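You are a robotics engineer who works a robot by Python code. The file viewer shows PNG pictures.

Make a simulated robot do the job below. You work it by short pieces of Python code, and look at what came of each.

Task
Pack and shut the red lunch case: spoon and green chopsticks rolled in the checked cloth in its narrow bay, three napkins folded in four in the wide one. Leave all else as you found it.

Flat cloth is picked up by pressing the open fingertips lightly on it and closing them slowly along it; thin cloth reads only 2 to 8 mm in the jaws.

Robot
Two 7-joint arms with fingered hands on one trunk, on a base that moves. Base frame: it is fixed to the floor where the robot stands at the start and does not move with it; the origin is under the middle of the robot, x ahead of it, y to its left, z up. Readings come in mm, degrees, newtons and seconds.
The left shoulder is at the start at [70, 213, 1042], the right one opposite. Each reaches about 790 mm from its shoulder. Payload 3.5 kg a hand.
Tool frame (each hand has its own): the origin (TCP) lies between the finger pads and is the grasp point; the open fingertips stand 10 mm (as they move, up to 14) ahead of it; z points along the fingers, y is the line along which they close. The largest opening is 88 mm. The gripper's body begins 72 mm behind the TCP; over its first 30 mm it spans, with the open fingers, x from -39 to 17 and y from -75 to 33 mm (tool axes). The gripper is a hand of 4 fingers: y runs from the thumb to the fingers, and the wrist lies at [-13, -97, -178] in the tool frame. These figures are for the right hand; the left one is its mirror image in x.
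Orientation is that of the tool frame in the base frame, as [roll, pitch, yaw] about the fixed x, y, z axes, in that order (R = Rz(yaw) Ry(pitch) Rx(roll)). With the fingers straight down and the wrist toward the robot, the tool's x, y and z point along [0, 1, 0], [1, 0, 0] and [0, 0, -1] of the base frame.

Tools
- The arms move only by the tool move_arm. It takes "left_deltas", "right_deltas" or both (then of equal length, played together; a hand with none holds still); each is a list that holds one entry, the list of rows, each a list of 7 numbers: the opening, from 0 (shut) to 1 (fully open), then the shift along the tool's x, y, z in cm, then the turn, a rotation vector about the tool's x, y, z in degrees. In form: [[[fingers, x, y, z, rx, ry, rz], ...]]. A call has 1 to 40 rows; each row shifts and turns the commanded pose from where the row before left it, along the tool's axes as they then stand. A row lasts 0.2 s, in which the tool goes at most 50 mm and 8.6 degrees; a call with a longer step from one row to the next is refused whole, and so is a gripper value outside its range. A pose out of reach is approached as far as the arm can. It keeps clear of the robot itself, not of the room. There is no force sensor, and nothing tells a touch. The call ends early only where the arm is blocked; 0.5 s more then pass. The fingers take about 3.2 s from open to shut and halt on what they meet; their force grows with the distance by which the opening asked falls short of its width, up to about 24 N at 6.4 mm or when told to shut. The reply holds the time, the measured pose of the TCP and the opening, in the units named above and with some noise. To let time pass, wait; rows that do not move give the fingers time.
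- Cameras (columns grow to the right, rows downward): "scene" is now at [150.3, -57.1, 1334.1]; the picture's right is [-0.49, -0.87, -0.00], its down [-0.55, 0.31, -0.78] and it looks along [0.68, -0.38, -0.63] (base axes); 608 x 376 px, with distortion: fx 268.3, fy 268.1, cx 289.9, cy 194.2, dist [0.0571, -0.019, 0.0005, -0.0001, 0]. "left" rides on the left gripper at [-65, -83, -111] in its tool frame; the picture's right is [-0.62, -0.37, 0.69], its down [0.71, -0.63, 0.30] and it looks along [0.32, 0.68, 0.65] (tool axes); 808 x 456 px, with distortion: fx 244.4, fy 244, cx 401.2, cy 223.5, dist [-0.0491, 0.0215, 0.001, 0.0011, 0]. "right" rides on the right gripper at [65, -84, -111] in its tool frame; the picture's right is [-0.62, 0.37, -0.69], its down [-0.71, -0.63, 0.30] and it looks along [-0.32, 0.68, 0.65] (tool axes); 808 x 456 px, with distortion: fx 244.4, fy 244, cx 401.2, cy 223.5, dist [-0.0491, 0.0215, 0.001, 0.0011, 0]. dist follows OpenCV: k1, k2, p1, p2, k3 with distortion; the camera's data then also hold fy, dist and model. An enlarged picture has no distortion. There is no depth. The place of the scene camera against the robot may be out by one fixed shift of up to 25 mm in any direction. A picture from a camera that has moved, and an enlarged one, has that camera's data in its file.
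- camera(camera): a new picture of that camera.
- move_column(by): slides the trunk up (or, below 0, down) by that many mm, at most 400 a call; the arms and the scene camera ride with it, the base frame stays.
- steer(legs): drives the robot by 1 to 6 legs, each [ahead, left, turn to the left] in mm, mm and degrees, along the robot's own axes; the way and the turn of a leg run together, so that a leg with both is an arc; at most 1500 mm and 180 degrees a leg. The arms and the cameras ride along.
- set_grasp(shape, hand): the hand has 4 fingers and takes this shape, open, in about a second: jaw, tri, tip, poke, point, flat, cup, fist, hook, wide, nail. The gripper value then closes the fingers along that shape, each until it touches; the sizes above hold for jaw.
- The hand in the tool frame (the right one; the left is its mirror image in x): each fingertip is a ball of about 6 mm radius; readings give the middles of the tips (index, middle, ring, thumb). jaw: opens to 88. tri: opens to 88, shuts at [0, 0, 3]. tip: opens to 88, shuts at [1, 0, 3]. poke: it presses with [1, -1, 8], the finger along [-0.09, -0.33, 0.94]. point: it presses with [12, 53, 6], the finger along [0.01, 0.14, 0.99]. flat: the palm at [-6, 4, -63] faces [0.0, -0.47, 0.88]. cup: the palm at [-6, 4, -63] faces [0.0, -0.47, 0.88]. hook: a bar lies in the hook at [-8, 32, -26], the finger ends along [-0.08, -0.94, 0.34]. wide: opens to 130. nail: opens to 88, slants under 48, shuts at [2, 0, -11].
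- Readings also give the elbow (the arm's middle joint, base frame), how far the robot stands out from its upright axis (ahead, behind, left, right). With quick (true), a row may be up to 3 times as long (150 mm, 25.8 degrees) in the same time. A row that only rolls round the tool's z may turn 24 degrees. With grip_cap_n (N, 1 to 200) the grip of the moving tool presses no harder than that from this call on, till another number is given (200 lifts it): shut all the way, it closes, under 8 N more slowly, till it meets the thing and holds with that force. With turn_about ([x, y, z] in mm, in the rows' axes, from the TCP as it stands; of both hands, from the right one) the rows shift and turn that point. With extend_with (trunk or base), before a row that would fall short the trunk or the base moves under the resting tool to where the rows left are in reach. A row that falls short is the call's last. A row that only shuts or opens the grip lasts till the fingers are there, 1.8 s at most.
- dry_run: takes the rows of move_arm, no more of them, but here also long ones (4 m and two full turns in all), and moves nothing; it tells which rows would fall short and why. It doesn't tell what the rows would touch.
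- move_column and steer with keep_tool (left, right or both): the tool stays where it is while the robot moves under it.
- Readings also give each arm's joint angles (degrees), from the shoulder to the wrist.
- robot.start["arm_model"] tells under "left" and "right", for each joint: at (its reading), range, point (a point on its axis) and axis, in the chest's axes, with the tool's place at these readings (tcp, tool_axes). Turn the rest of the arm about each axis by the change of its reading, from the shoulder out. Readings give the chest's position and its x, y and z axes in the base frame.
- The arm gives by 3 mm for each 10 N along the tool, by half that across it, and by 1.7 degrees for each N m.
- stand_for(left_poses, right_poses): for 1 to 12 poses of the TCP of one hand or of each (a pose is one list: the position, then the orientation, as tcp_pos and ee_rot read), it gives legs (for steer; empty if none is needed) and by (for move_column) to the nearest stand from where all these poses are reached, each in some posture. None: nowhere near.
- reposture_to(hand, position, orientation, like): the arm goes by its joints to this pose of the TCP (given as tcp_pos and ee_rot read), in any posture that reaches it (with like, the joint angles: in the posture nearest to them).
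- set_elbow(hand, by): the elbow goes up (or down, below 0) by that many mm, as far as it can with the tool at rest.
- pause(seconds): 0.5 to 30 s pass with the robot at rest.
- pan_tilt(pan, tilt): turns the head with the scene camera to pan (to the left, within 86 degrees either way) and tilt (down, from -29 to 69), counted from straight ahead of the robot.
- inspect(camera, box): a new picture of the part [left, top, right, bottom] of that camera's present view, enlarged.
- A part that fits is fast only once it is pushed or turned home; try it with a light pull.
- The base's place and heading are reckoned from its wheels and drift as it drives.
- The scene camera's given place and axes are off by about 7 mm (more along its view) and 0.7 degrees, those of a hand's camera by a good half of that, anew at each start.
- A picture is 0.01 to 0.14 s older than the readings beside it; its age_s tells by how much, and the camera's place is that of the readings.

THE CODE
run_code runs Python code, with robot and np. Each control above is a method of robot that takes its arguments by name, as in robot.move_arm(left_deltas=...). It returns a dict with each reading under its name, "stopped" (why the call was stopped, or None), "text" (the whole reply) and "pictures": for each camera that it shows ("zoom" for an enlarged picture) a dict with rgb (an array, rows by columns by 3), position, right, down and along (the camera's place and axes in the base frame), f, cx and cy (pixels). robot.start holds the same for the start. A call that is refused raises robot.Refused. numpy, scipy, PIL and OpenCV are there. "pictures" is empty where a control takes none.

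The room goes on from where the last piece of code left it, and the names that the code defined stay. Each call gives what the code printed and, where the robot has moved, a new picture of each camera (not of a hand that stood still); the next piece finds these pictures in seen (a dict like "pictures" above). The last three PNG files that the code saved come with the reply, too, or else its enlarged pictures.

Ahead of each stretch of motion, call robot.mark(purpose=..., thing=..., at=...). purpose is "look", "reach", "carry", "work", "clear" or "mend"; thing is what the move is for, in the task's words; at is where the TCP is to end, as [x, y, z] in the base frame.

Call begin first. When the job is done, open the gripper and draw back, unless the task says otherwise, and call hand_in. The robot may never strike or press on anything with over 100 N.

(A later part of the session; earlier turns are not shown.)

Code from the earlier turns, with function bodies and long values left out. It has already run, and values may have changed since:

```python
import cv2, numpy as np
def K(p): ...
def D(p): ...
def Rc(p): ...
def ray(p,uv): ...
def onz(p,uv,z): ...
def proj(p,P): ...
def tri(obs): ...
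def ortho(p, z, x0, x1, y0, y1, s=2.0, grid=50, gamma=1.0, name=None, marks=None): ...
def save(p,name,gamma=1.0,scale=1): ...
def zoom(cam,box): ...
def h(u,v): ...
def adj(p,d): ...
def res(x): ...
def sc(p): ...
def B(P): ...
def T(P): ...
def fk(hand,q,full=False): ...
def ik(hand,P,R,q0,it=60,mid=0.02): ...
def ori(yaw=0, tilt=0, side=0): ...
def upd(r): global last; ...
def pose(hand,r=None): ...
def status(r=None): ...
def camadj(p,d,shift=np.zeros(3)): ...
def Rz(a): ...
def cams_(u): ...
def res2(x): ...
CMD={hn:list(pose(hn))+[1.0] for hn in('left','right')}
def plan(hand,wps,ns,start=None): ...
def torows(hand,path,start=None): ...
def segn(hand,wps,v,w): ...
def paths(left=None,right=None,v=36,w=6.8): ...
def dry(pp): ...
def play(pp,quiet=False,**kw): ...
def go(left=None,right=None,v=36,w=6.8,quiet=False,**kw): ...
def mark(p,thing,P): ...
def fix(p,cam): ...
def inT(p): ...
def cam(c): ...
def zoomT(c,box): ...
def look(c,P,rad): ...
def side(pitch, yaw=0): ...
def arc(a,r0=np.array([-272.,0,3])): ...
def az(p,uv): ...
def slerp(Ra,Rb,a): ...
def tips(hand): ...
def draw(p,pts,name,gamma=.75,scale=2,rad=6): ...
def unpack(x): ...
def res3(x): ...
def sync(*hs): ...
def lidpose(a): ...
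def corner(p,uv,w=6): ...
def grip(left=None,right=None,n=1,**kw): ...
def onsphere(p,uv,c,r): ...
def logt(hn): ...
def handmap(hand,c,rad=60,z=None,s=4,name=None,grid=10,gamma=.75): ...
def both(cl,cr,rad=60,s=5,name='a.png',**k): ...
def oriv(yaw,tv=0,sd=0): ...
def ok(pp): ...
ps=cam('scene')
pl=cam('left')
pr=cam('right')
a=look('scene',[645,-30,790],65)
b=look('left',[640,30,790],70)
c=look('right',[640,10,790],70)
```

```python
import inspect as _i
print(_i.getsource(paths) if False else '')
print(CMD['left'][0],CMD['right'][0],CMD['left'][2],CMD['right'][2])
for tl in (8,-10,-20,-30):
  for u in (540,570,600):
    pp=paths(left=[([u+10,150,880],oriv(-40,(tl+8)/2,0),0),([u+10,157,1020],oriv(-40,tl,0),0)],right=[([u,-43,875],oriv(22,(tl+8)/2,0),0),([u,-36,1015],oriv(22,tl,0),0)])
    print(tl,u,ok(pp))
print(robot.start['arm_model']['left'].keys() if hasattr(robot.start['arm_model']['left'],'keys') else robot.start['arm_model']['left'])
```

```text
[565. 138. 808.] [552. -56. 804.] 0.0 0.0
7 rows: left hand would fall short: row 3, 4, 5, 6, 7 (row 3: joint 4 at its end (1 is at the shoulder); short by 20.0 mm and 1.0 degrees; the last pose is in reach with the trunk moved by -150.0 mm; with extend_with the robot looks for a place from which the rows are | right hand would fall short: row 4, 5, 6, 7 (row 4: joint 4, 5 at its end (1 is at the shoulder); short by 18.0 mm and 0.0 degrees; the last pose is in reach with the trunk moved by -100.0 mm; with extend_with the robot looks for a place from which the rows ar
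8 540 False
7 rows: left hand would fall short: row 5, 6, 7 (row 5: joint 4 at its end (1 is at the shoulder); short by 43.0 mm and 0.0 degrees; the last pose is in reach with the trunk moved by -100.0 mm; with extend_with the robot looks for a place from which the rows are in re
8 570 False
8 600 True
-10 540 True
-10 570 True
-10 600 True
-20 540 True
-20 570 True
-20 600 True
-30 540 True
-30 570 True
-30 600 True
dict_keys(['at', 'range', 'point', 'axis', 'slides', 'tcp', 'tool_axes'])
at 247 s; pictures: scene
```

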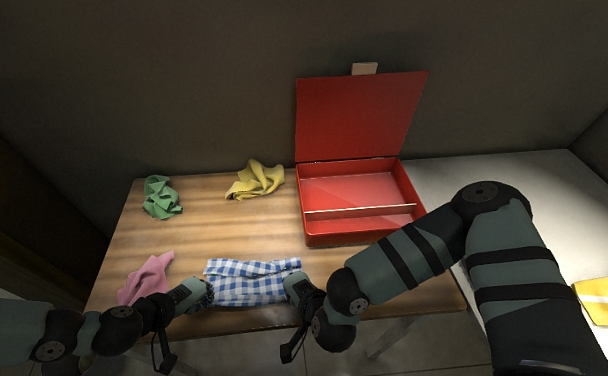

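```python
mark('mend','checked cloth',[540,60,940])
pp=paths(left=[([540,148,835],oriv(-40,-8,0),0,12),([538,155,890],oriv(-40,-14,0),0,12),([545,157,945],oriv(-40,-14,0),0,10)],
         right=[([528,-45,830],oriv(22,-8,0),0,12),([526,-38,885],oriv(22,-14,0),0,12),([533,-36,940],oriv(22,-14,0),0,10)])
if ok(pp):
    play(pp); status()
    a=look('scene',[590,55,810],170); save(a,'a.png',0.8,2)
    save(cam('left'),'l.png',0.8,1.5); save(cam('right'),'r.png',0.8,1.5)
```

```text
left at [545.5 156.5 945.5] err [ 0.5 -0.5  0.5] 0.3 deg w 4.7
right at [533.3 -35.6 939.7] err [ 0.3  0.4 -0.3] 0.2 deg w 0.0
left [545.5 156.5 945.5] z [-0.25, 0.0, -0.97] y [0.74, -0.64, -0.19] w 4.7 jaw q [148.0, 46.0, 23.0, 140.0, 26.0, -1.0, -48.0] elb [ 407.  411. 1328.]
right [533.3 -35.6 939.7] z [-0.24, 0.0, -0.97] y [0.9, 0.37, -0.22] w 0.0 jaw q [113.0, 21.0, 76.0, 137.0, 67.0, 13.0, 4.0] elb [ 525. -303. 1270.]
t 250.5 stopped None chest [ 198.3   -3.4 1162.6] base [187.0, -52.8, -15.2]
at 251 s; pictures: scene, right, left, a.png, l.png, r.png
```

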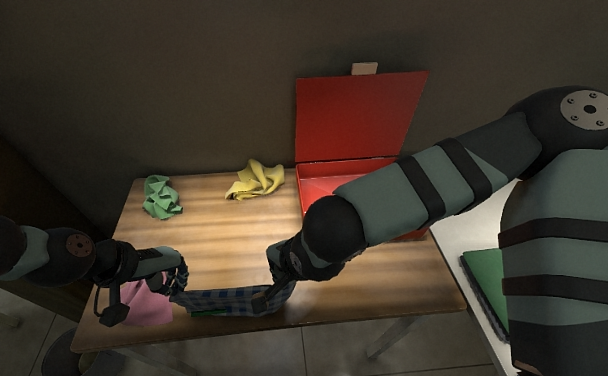

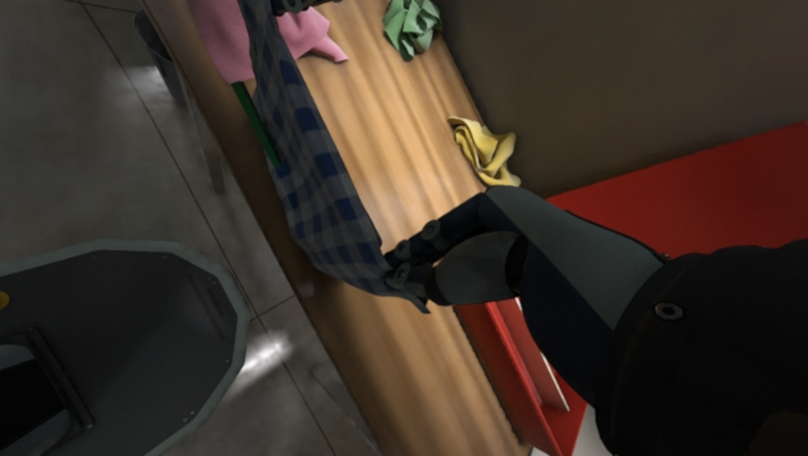

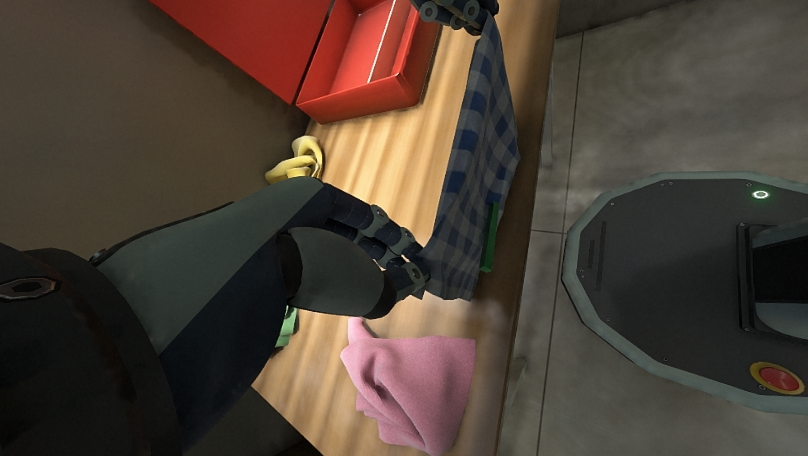

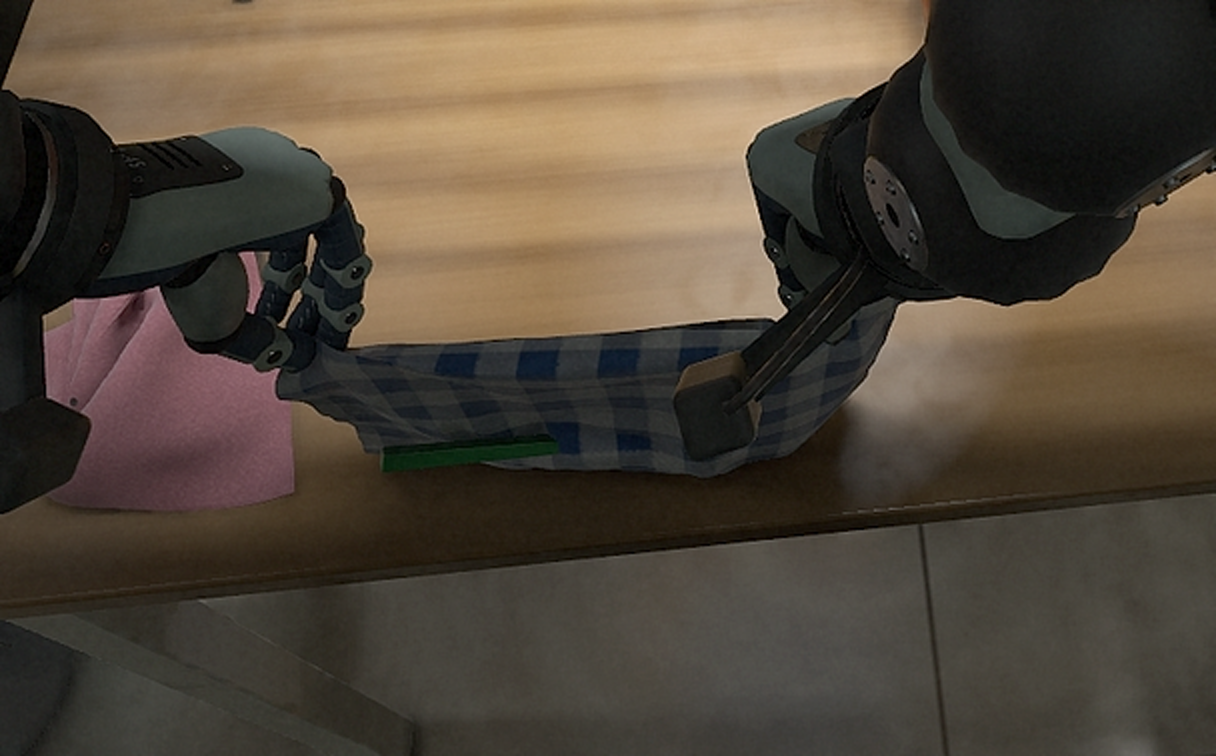

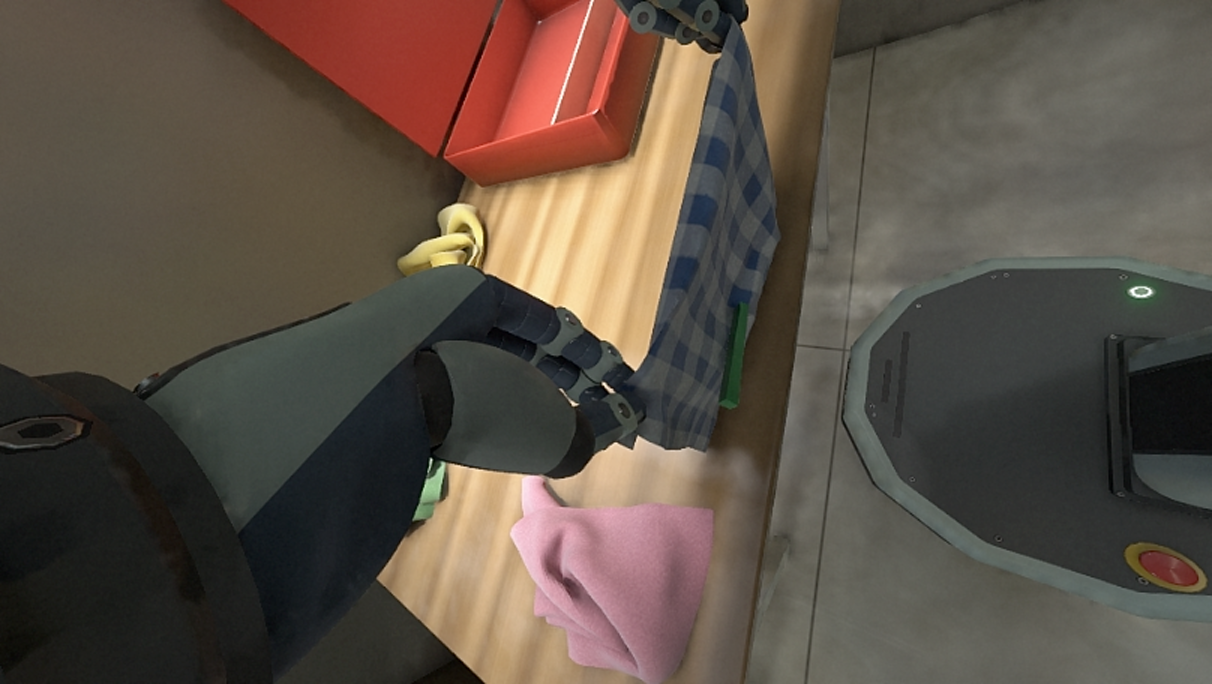

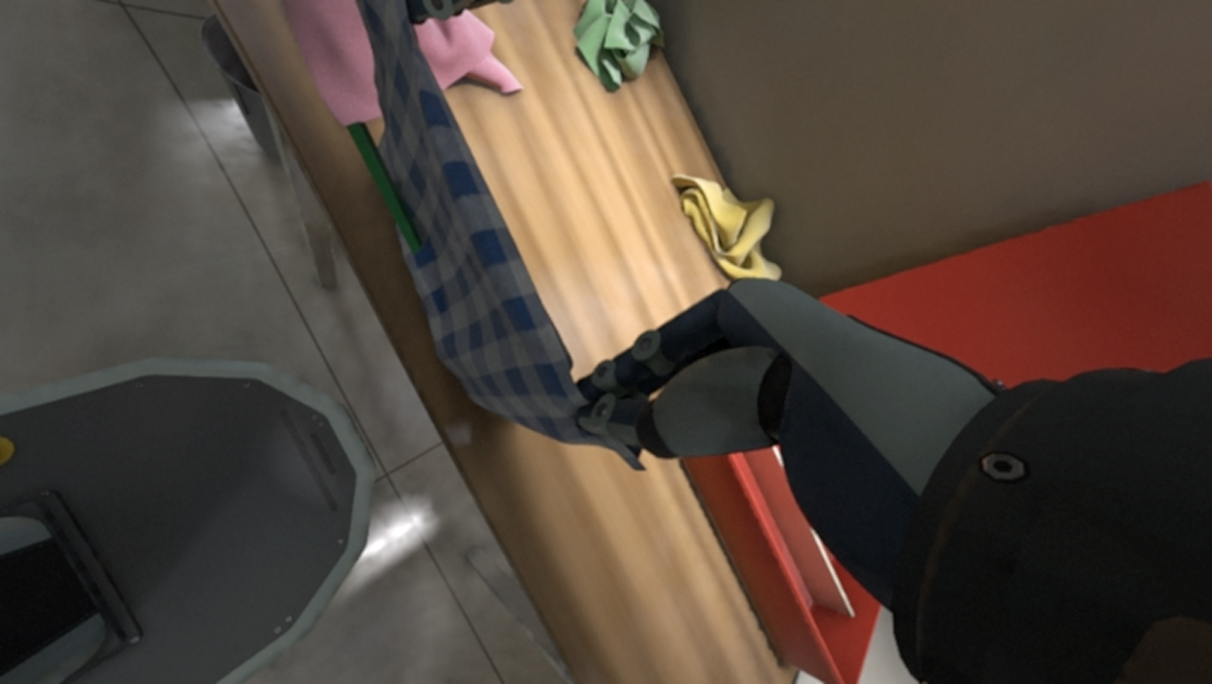

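```python
pl=cam('left'); pr=cam('right'); ps=cam('scene')
print(tri([(pl,(487,270)),(pr,(237,84))]), tri([(pl,(494,203)),(pr,(277,166))]))
b=look('left',[535,100,820],90); save(b,'b.png',0.6,1.5)
c=look('right',[535,100,820],90); save(c,'c.png',0.6,1.5)
```

```text
(array([516.9, 142.9, 876.2]), [5.0, 5.0]) (array([524.2,  80. , 853.5]), [6.3, 6.3])
at 251 s; pictures: b.png, c.png
```

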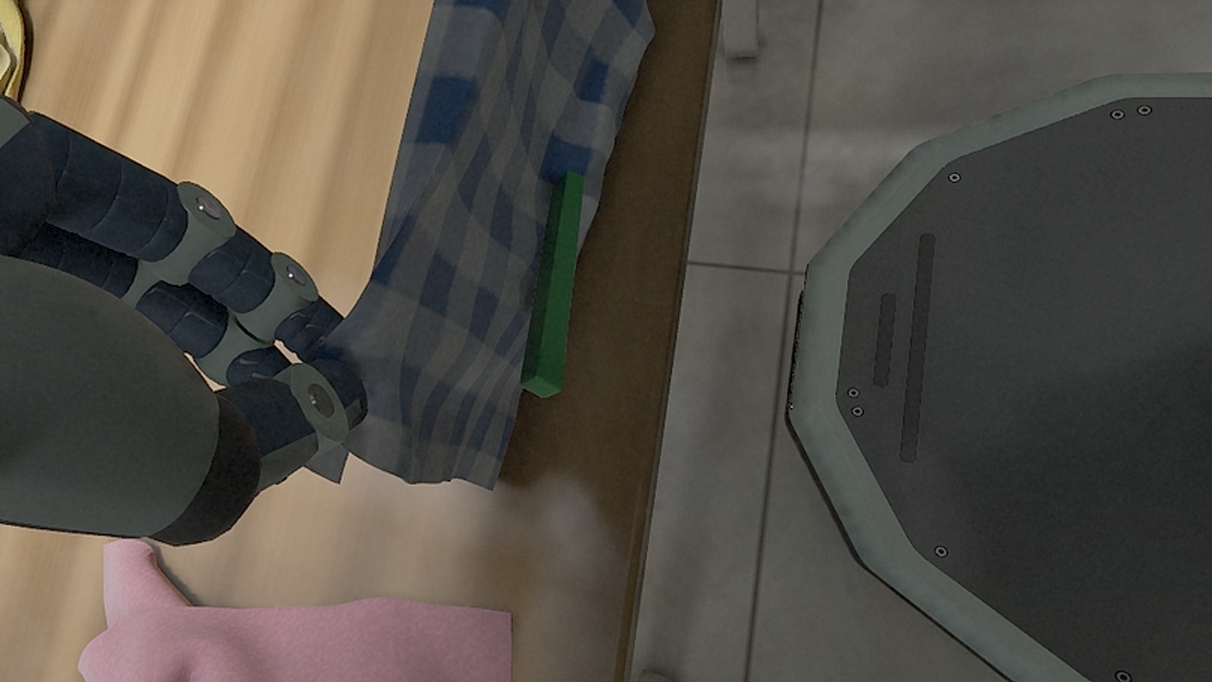

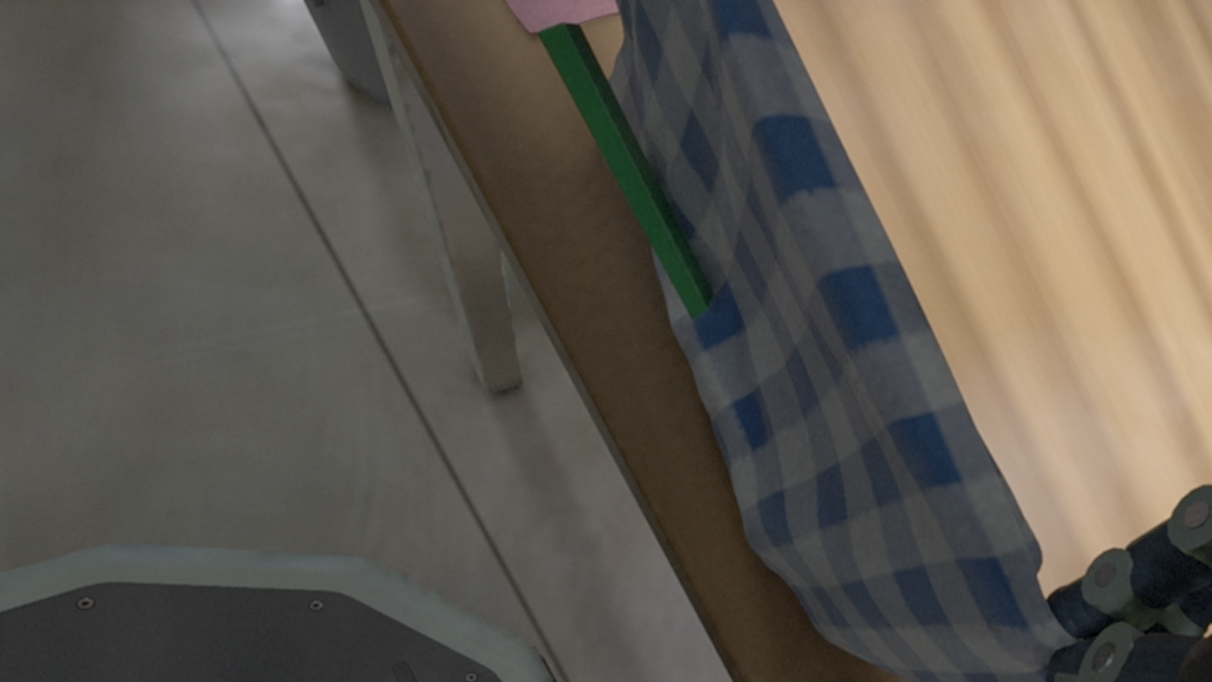

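```python
mark('mend','checked cloth',[760,60,860])
pp=paths(left=[([610,157,950],oriv(-38,-8,0),0,12),([700,157,915],oriv(-34,4,0),0,14),([765,157,860],oriv(-30,10,0),0,14)],
         right=[([598,-36,945],oriv(22,-8,0),0,12),([688,-36,910],oriv(22,4,0),0,14),([753,-36,855],oriv(22,10,0),0,14)])
if ok(pp):
    play(pp); status()
    a=look('scene',[640,55,800],170); save(a,'a.png',0.8,2)
    save(cam('left'),'l.png',0.8,1.5); save(cam('right'),'r.png',0.8,1.5)
```

```text
left at [765.2 155.9 859.8] err [ 0.2 -1.1 -0.2] 0.2 deg w 4.7
right at [753.  -35.3 854.1] err [ 0.   0.7 -0.9] 0.2 deg w 0.0
left [765.2 155.9 859.8] z [0.17, 0.0, -0.99] y [0.85, -0.5, 0.15] w 4.7 jaw q [114.0, 33.0, 30.0, 103.0, 5.0, 20.0, -61.0] elb [ 513.  354. 1242.]
right [753.  -35.3 854.1] z [0.17, 0.0, -0.98] y [0.91, 0.38, 0.16] w 0.0 jaw q [96.0, 20.0, 62.0, 98.0, 34.0, 36.0, -46.0] elb [ 546. -302. 1178.]
t 255.7 stopped None chest [ 199.4   -3.7 1162.5] base [187.0, -52.8, -15.2]
at 257 s; pictures: scene, right, left, a.png, l.png, r.png
```

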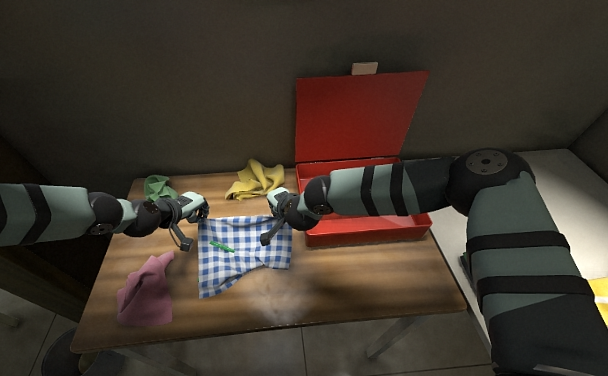

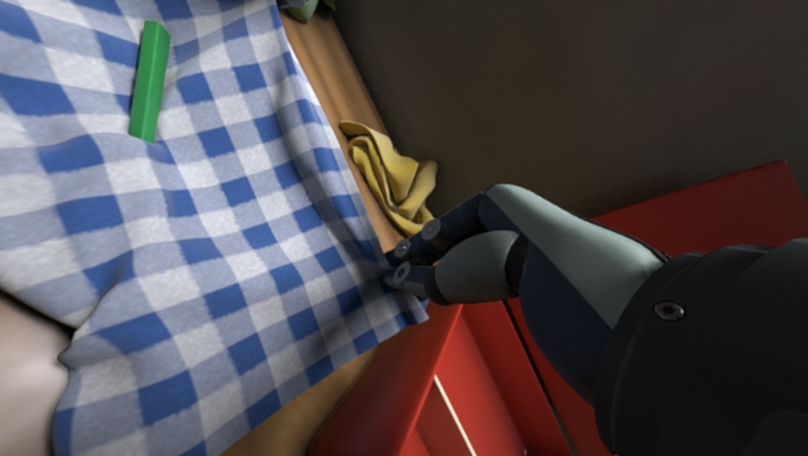

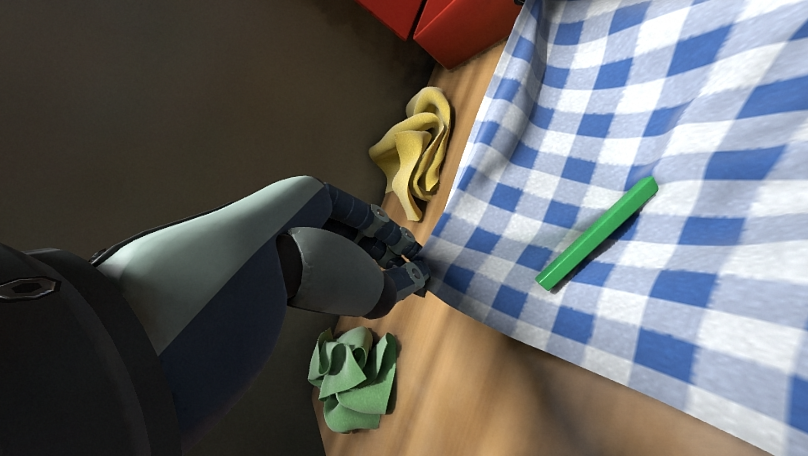

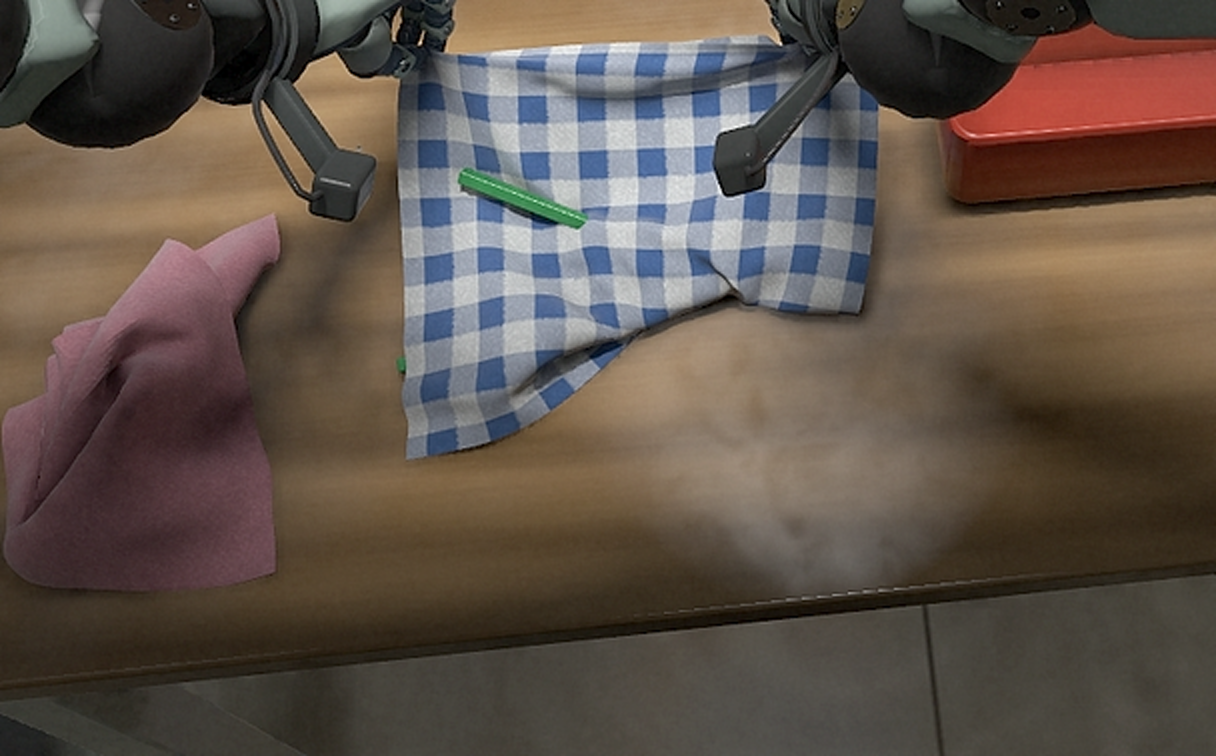

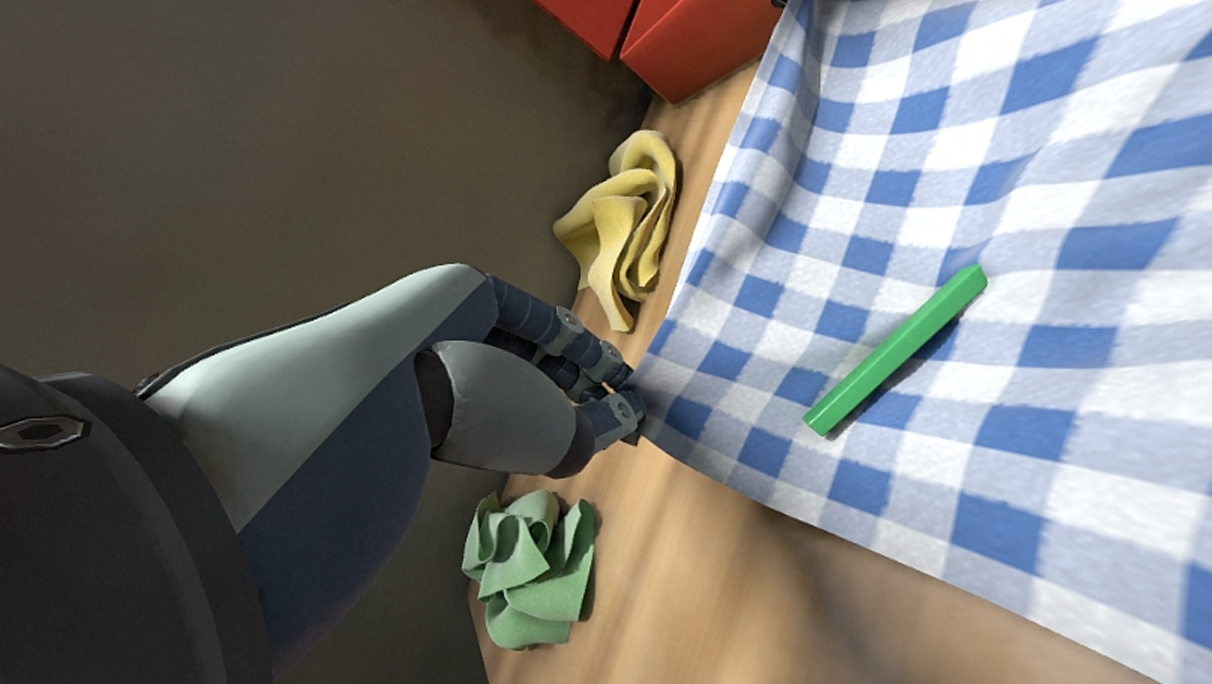

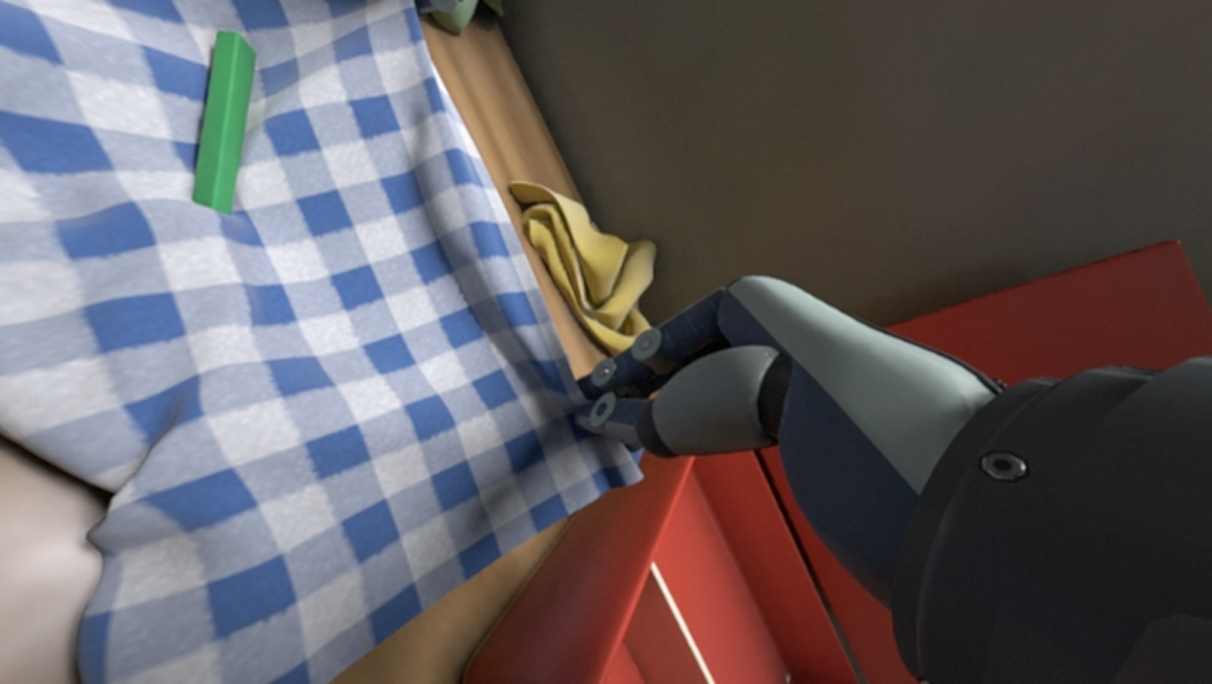

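```python
mark('mend','checked cloth',[815,60,800])
pp=paths(left=[([805,157,822],oriv(-28,12,0),0,12),([828,157,803],oriv(-26,14,0),0,10)],
         right=[([793,-36,817],oriv(22,12,0),0,12),([816,-36,798],oriv(22,14,0),0,10)])
if ok(pp):
    play(pp); status()
    a=look('scene',[700,55,800],150); save(a,'a.png',0.8,2)
    save(cam('left'),'l.png',0.8,1.5); save(cam('right'),'r.png',0.8,1.5)
```

```text
left at [827.5 156.1 802.8] err [-0.5 -0.9 -0.2] 0.1 deg w 4.7
right at [816.2 -34.7 796.9] err [ 0.2  1.3 -1.1] 0.1 deg w 0.0
left [827.5 156.1 802.8] z [0.24, -0.0, -0.97] y [0.87, -0.44, 0.22] w 4.7 jaw q [99.0, 26.0, 31.0, 83.0, -3.0, 19.0, -60.0] elb [ 542.  320. 1180.]
right [816.2 -34.7 796.9] z [0.24, -0.0, -0.97] y [0.9, 0.37, 0.22] w 0.0 jaw q [87.0, 14.0, 56.0, 77.0, 18.0, 32.0, -59.0] elb [ 552. -270. 1132.]
t 259.1 stopped None chest [ 199.9   -3.8 1164. ] base [187.0, -52.8, -15.2]
at 259 s; pictures: scene, right, left, a.png, l.png, r.png
```

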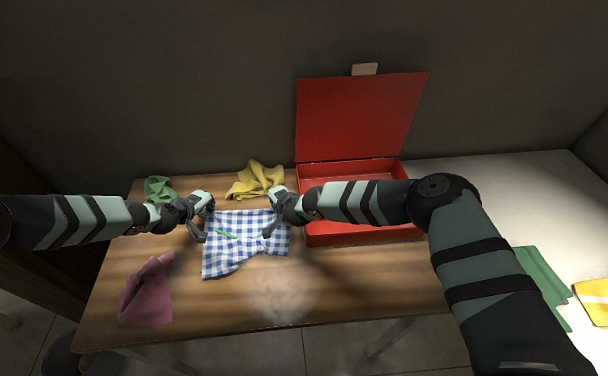

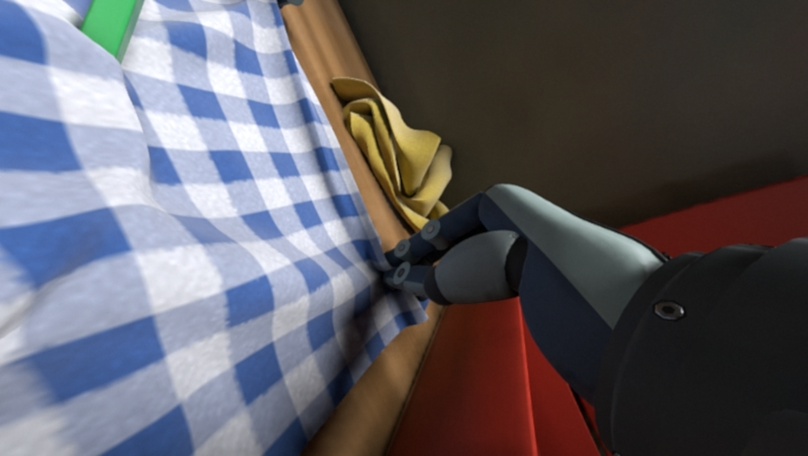

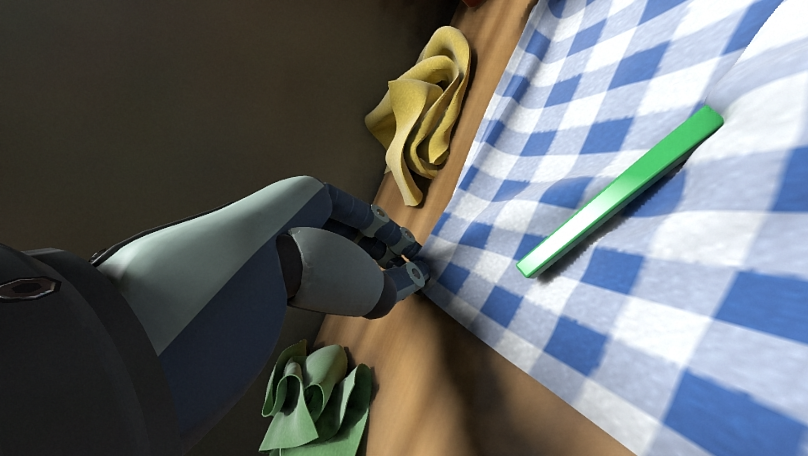

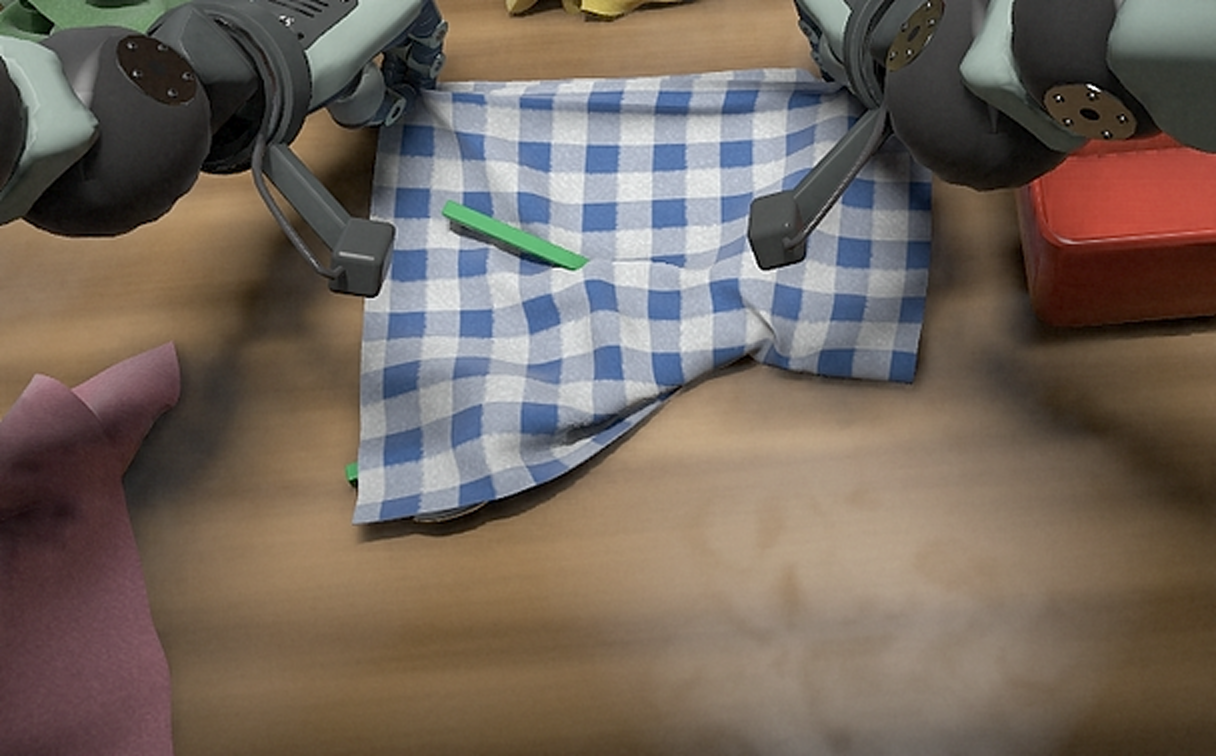

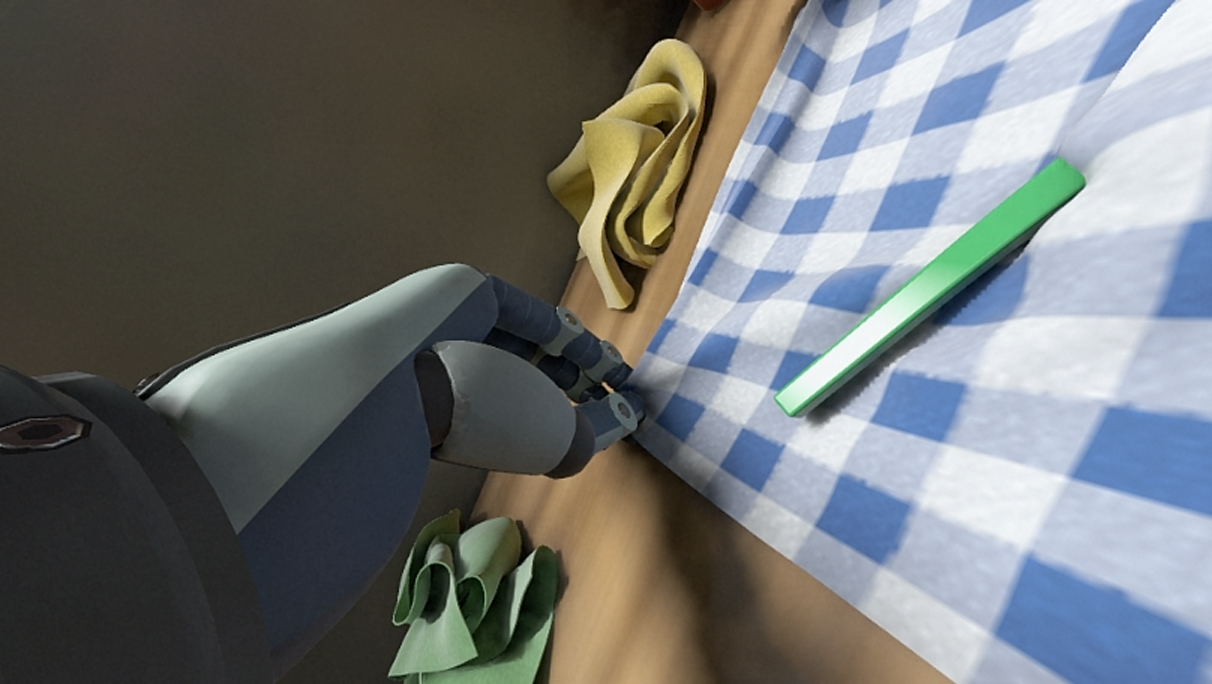

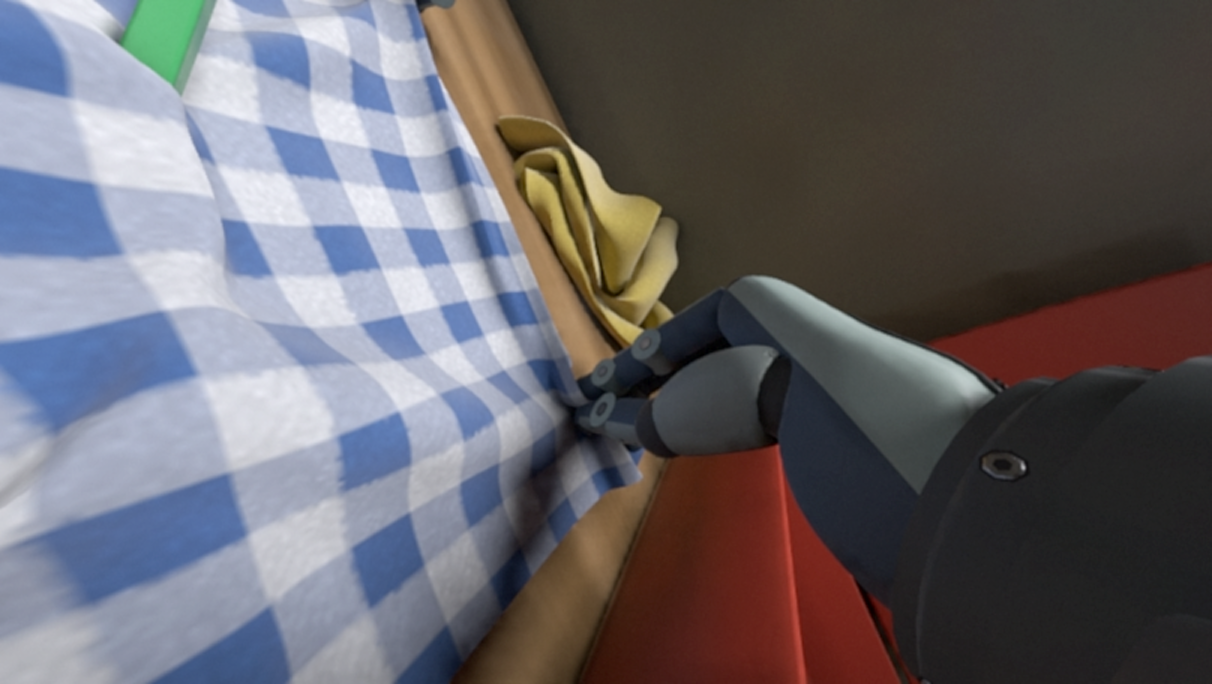

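```python
pl=cam('left'); print(pl.keys())
def shifted(p,d):
    q=dict(p); 
    k='position' if 'position' in q else 'pos'
    q[k]=np.array(q[k],float)+np.array(d,float); return q
print({k:(v if k!='rgb' else v.shape) for k,v in a.items()})
print(tri([(a,h(447,208)),(pl,(522,270))]), tri([(a,h(583,263)),(pl,(715,115))]))
print('stick2 end',onz(a,h(347,472),787),'bowl',onz(a,h(450,518),790),'hook',onz(a,h(765,355),790))
for q in [(355,522),(912,382),(930,182),(380,125),(440,85),(800,70)]: print(q,onz(a,h(*q),785))
```

```text
dict_keys(['position', 'right', 'down', 'along', 'f', 'cx', 'cy', 'fy', 'dist', 'model', 'age_s', 'rgb'])
{'position': array([ 347.1,  -33.9, 1440.6]), 'right': array([-0.1, -1. ,  0. ]), 'down': array([-0.8,  0.1, -0.6]), 'along': array([ 0.6, -0.1, -0.8]), 'f': 882.2, 'cx': 466.1, 'cy': -12.3, 'age_s': 0.036, 'rgb': (378, 608, 3)}
(array([769.3, 132.8, 794.8]), [1.9, 1.9]) (array([736.9,  74. , 791.9]), [0.8, 0.8])
stick2 end [654.6 164.1 787. ] bowl [630.6 122.2 790. ] hook [686.9   0.1 790. ]
(355, 522) [634.8 159.5 785. ]
(912, 382) [671.5 -58.3 785. ]
(930, 182) [765.7 -75.  785. ]
(380, 125) [820.5 167.9 785. ]
(440, 85) [840.2 142.7 785. ]
(800, 70) [832.3 -21.5 785. ]
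at 259 s; pictures: none, as the robot has not moved
```

```python
pl0=pl
mark('mend','green chopstick',[761,113,797])
RS=oriv(-29,0,0)
pp=paths(left=[(None,None,0.26,20,3),([826,155,835],oriv(-27,10,0),0.26,15),([764,113,828],RS,0.26,22)])
if ok(pp):
    play(pp)
    pl=cam('left'); save(pl,'l.png',0.8,1.5)
    b=look('left',[757,108,794],45); save(b,'b.png',0.8,1.5)
    a=look('scene',[720,55,800],130); save(a,'a.png',0.8,2)
```

```text
left at [764.4 112.8 827.9] err [ 0.4 -0.2 -0.1] 0.4 deg w 23.4
at 262 s; pictures: scene, left, l.png, b.png, a.png
```

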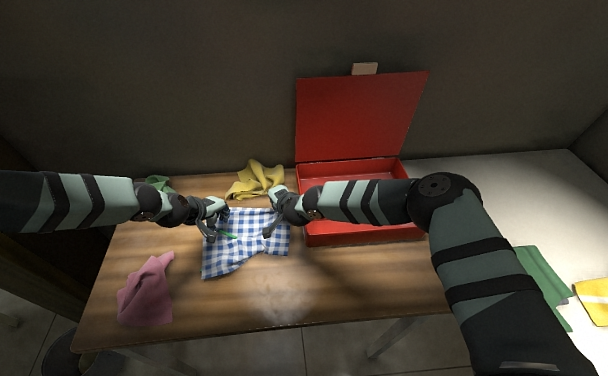

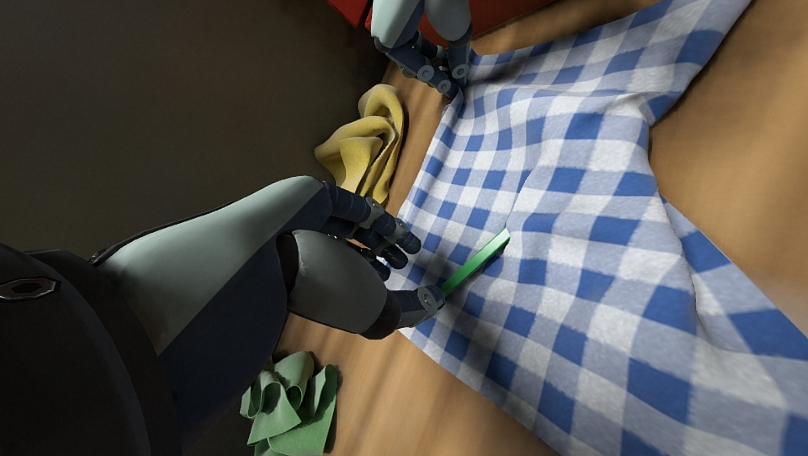

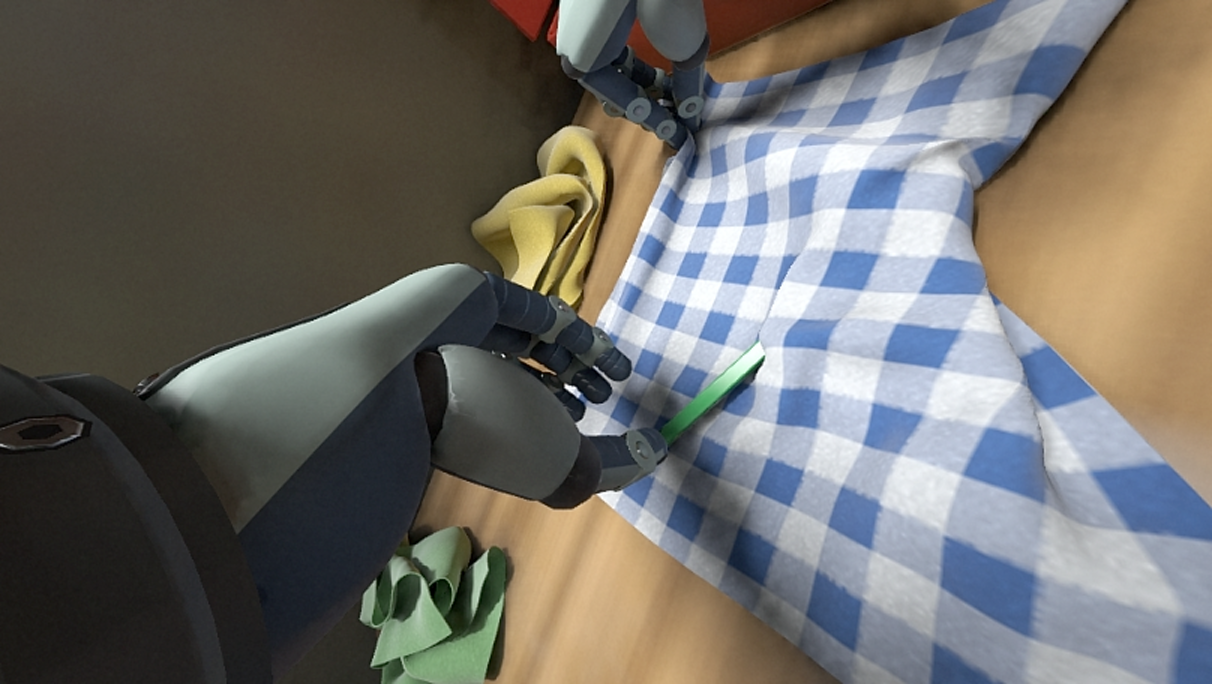

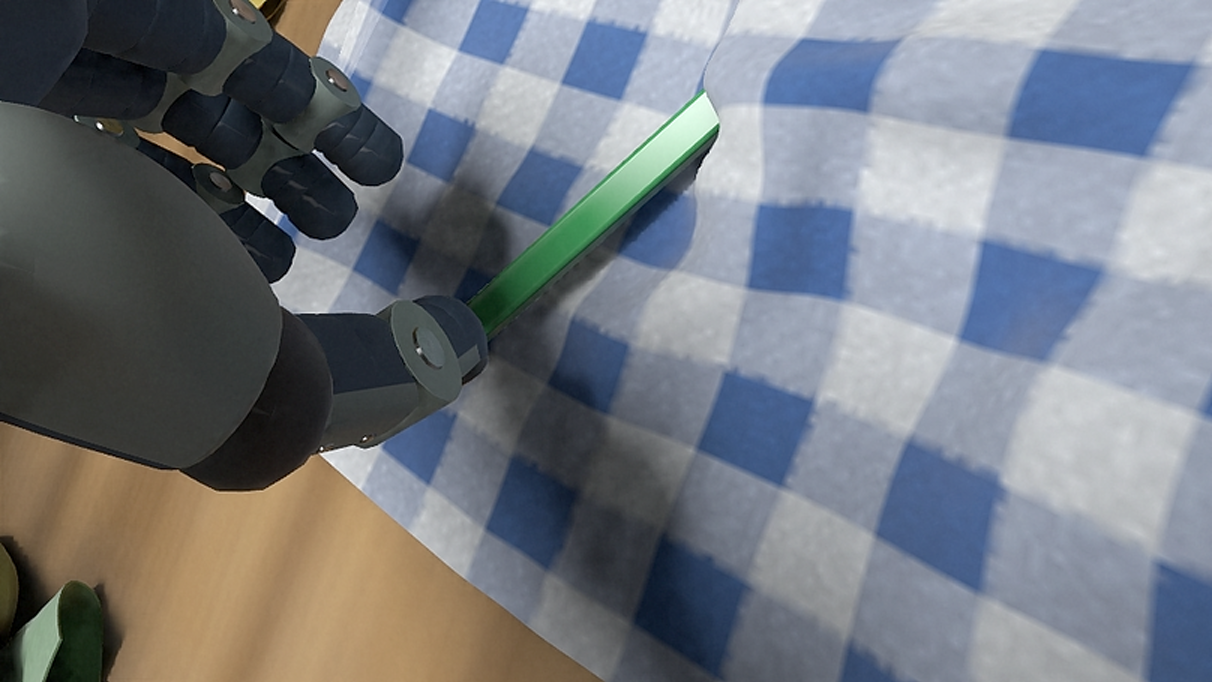

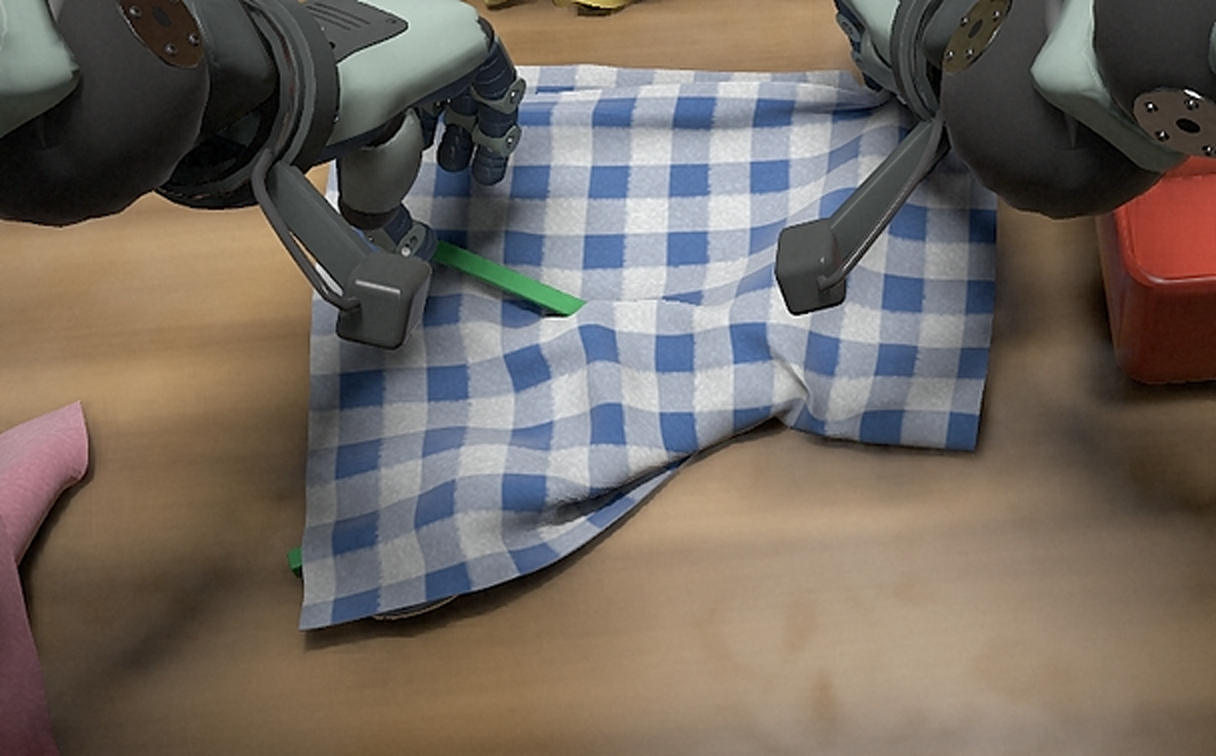

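```python
s=1.5
for z in (791,794,797):
    print(z, onz(b,(708/s,106/s),z), onz(b,(482/s,315/s),z))
print(tri([(pl0,(712,112)),(b,(708/s,104/s))]), tri([(a,h(580,305)),(b,(708/s,106/s))]))
print(onz(a,h(445,251),797),onz(a,h(575,303),795))
```

```text
791 [739.7  71.9 791. ] [768.6 122.1 791. ]
794 [738.2  72.4 794. ] [766.5 121.6 794. ]
797 [736.7  73.  797. ] [764.4 121.1 797. ]
(array([739.1,  71.9, 791.6]), [0.5, 0.5]) (array([738.6,  72.3, 790.6]), [1.2, 1.2])
[760.  119.1 797. ] [735.6  73.5 795. ]
at 262 s; pictures: none, as the robot has not moved
```

```python
G=np.array([760.5,111,795.2]); D=np.array([0.48,0.875,0.08]); D/=np.linalg.norm(D)
go(left=[(G+[0,0,8],RS,0.24,14),(G,RS,0.24,6)])
grip(left=0,grip_cap_n=7)
mark('mend','green chopstick',G+D*125)
go(left=[(G+D*35,RS,0,6)])
a=look('scene',[720,55,800],130); save(a,'a.png',0.8,2)
save(cam('left'),'l.png',0.8,1.5)
```

```text
left at [760.3 111.1 794.8] err [-0.2  0.1 -0.4] 0.2 deg w 21.8
left at [760.3 111.1 794.9] err [-0.2  0.1 -0.3] 0.2 deg w 9.8
left at [777.9 141.8 797.8] err [ 0.6  0.2 -0.2] 0.3 deg w 1.6
Traceback (most recent call last):
  File "code98", line 6, in <module>
    a=look('scene',[720,55,800],130); save(a,'a.png',0.8,2)
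  File "code10", line 81, in look
    uv=proj(p,[P+[a,b,0] for a in(-rad,rad) for b in(-rad,rad)]); uv=uv[uv[:,0]>-5e3]
  File "code2", line 18, in proj
    x=c[:,0]/c[:,2]; y=c[:,1]/c[:,2]; k=D(p); r2=x*x+y*y
                                        ~^^^
TypeError: 'numpy.ndarray' object is not callable
at 267 s; pictures: scene, left
```

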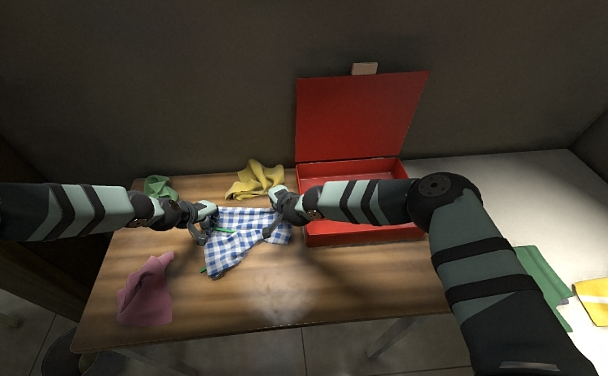

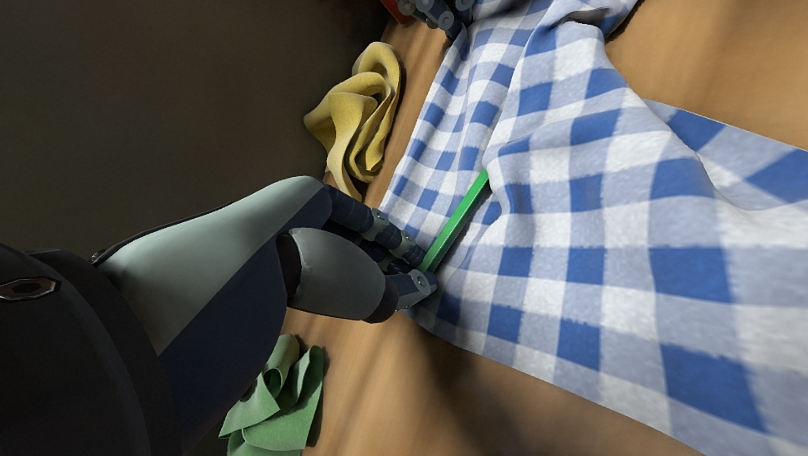

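```python
DIR=D.copy(); GP=G.copy()
def D(p):
    d=p.get('dist',None)
    return np.zeros(5) if d is None else np.array(d,float)
import dis
# which global names do my helpers use that are no longer functions?
fn={k:v for k,v in globals().items() if callable(v) and hasattr(v,'__code__')}
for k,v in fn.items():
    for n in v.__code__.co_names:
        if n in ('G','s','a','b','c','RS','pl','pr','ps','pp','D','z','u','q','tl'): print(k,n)
a=look('scene',[720,55,800],130); save(a,'a.png',0.8,2)
b=look('left',[772,120,794],45); save(b,'b.png',0.7,1.5)
status()
```

```text
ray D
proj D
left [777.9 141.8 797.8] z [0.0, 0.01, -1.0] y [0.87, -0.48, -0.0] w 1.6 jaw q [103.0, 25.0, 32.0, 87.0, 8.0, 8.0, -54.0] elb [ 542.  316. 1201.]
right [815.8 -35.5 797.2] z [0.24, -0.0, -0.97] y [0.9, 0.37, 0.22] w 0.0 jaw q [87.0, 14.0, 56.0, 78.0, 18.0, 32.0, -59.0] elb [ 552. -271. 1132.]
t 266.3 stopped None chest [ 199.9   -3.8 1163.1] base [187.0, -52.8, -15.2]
at 272 s; pictures: a.png, b.png
```

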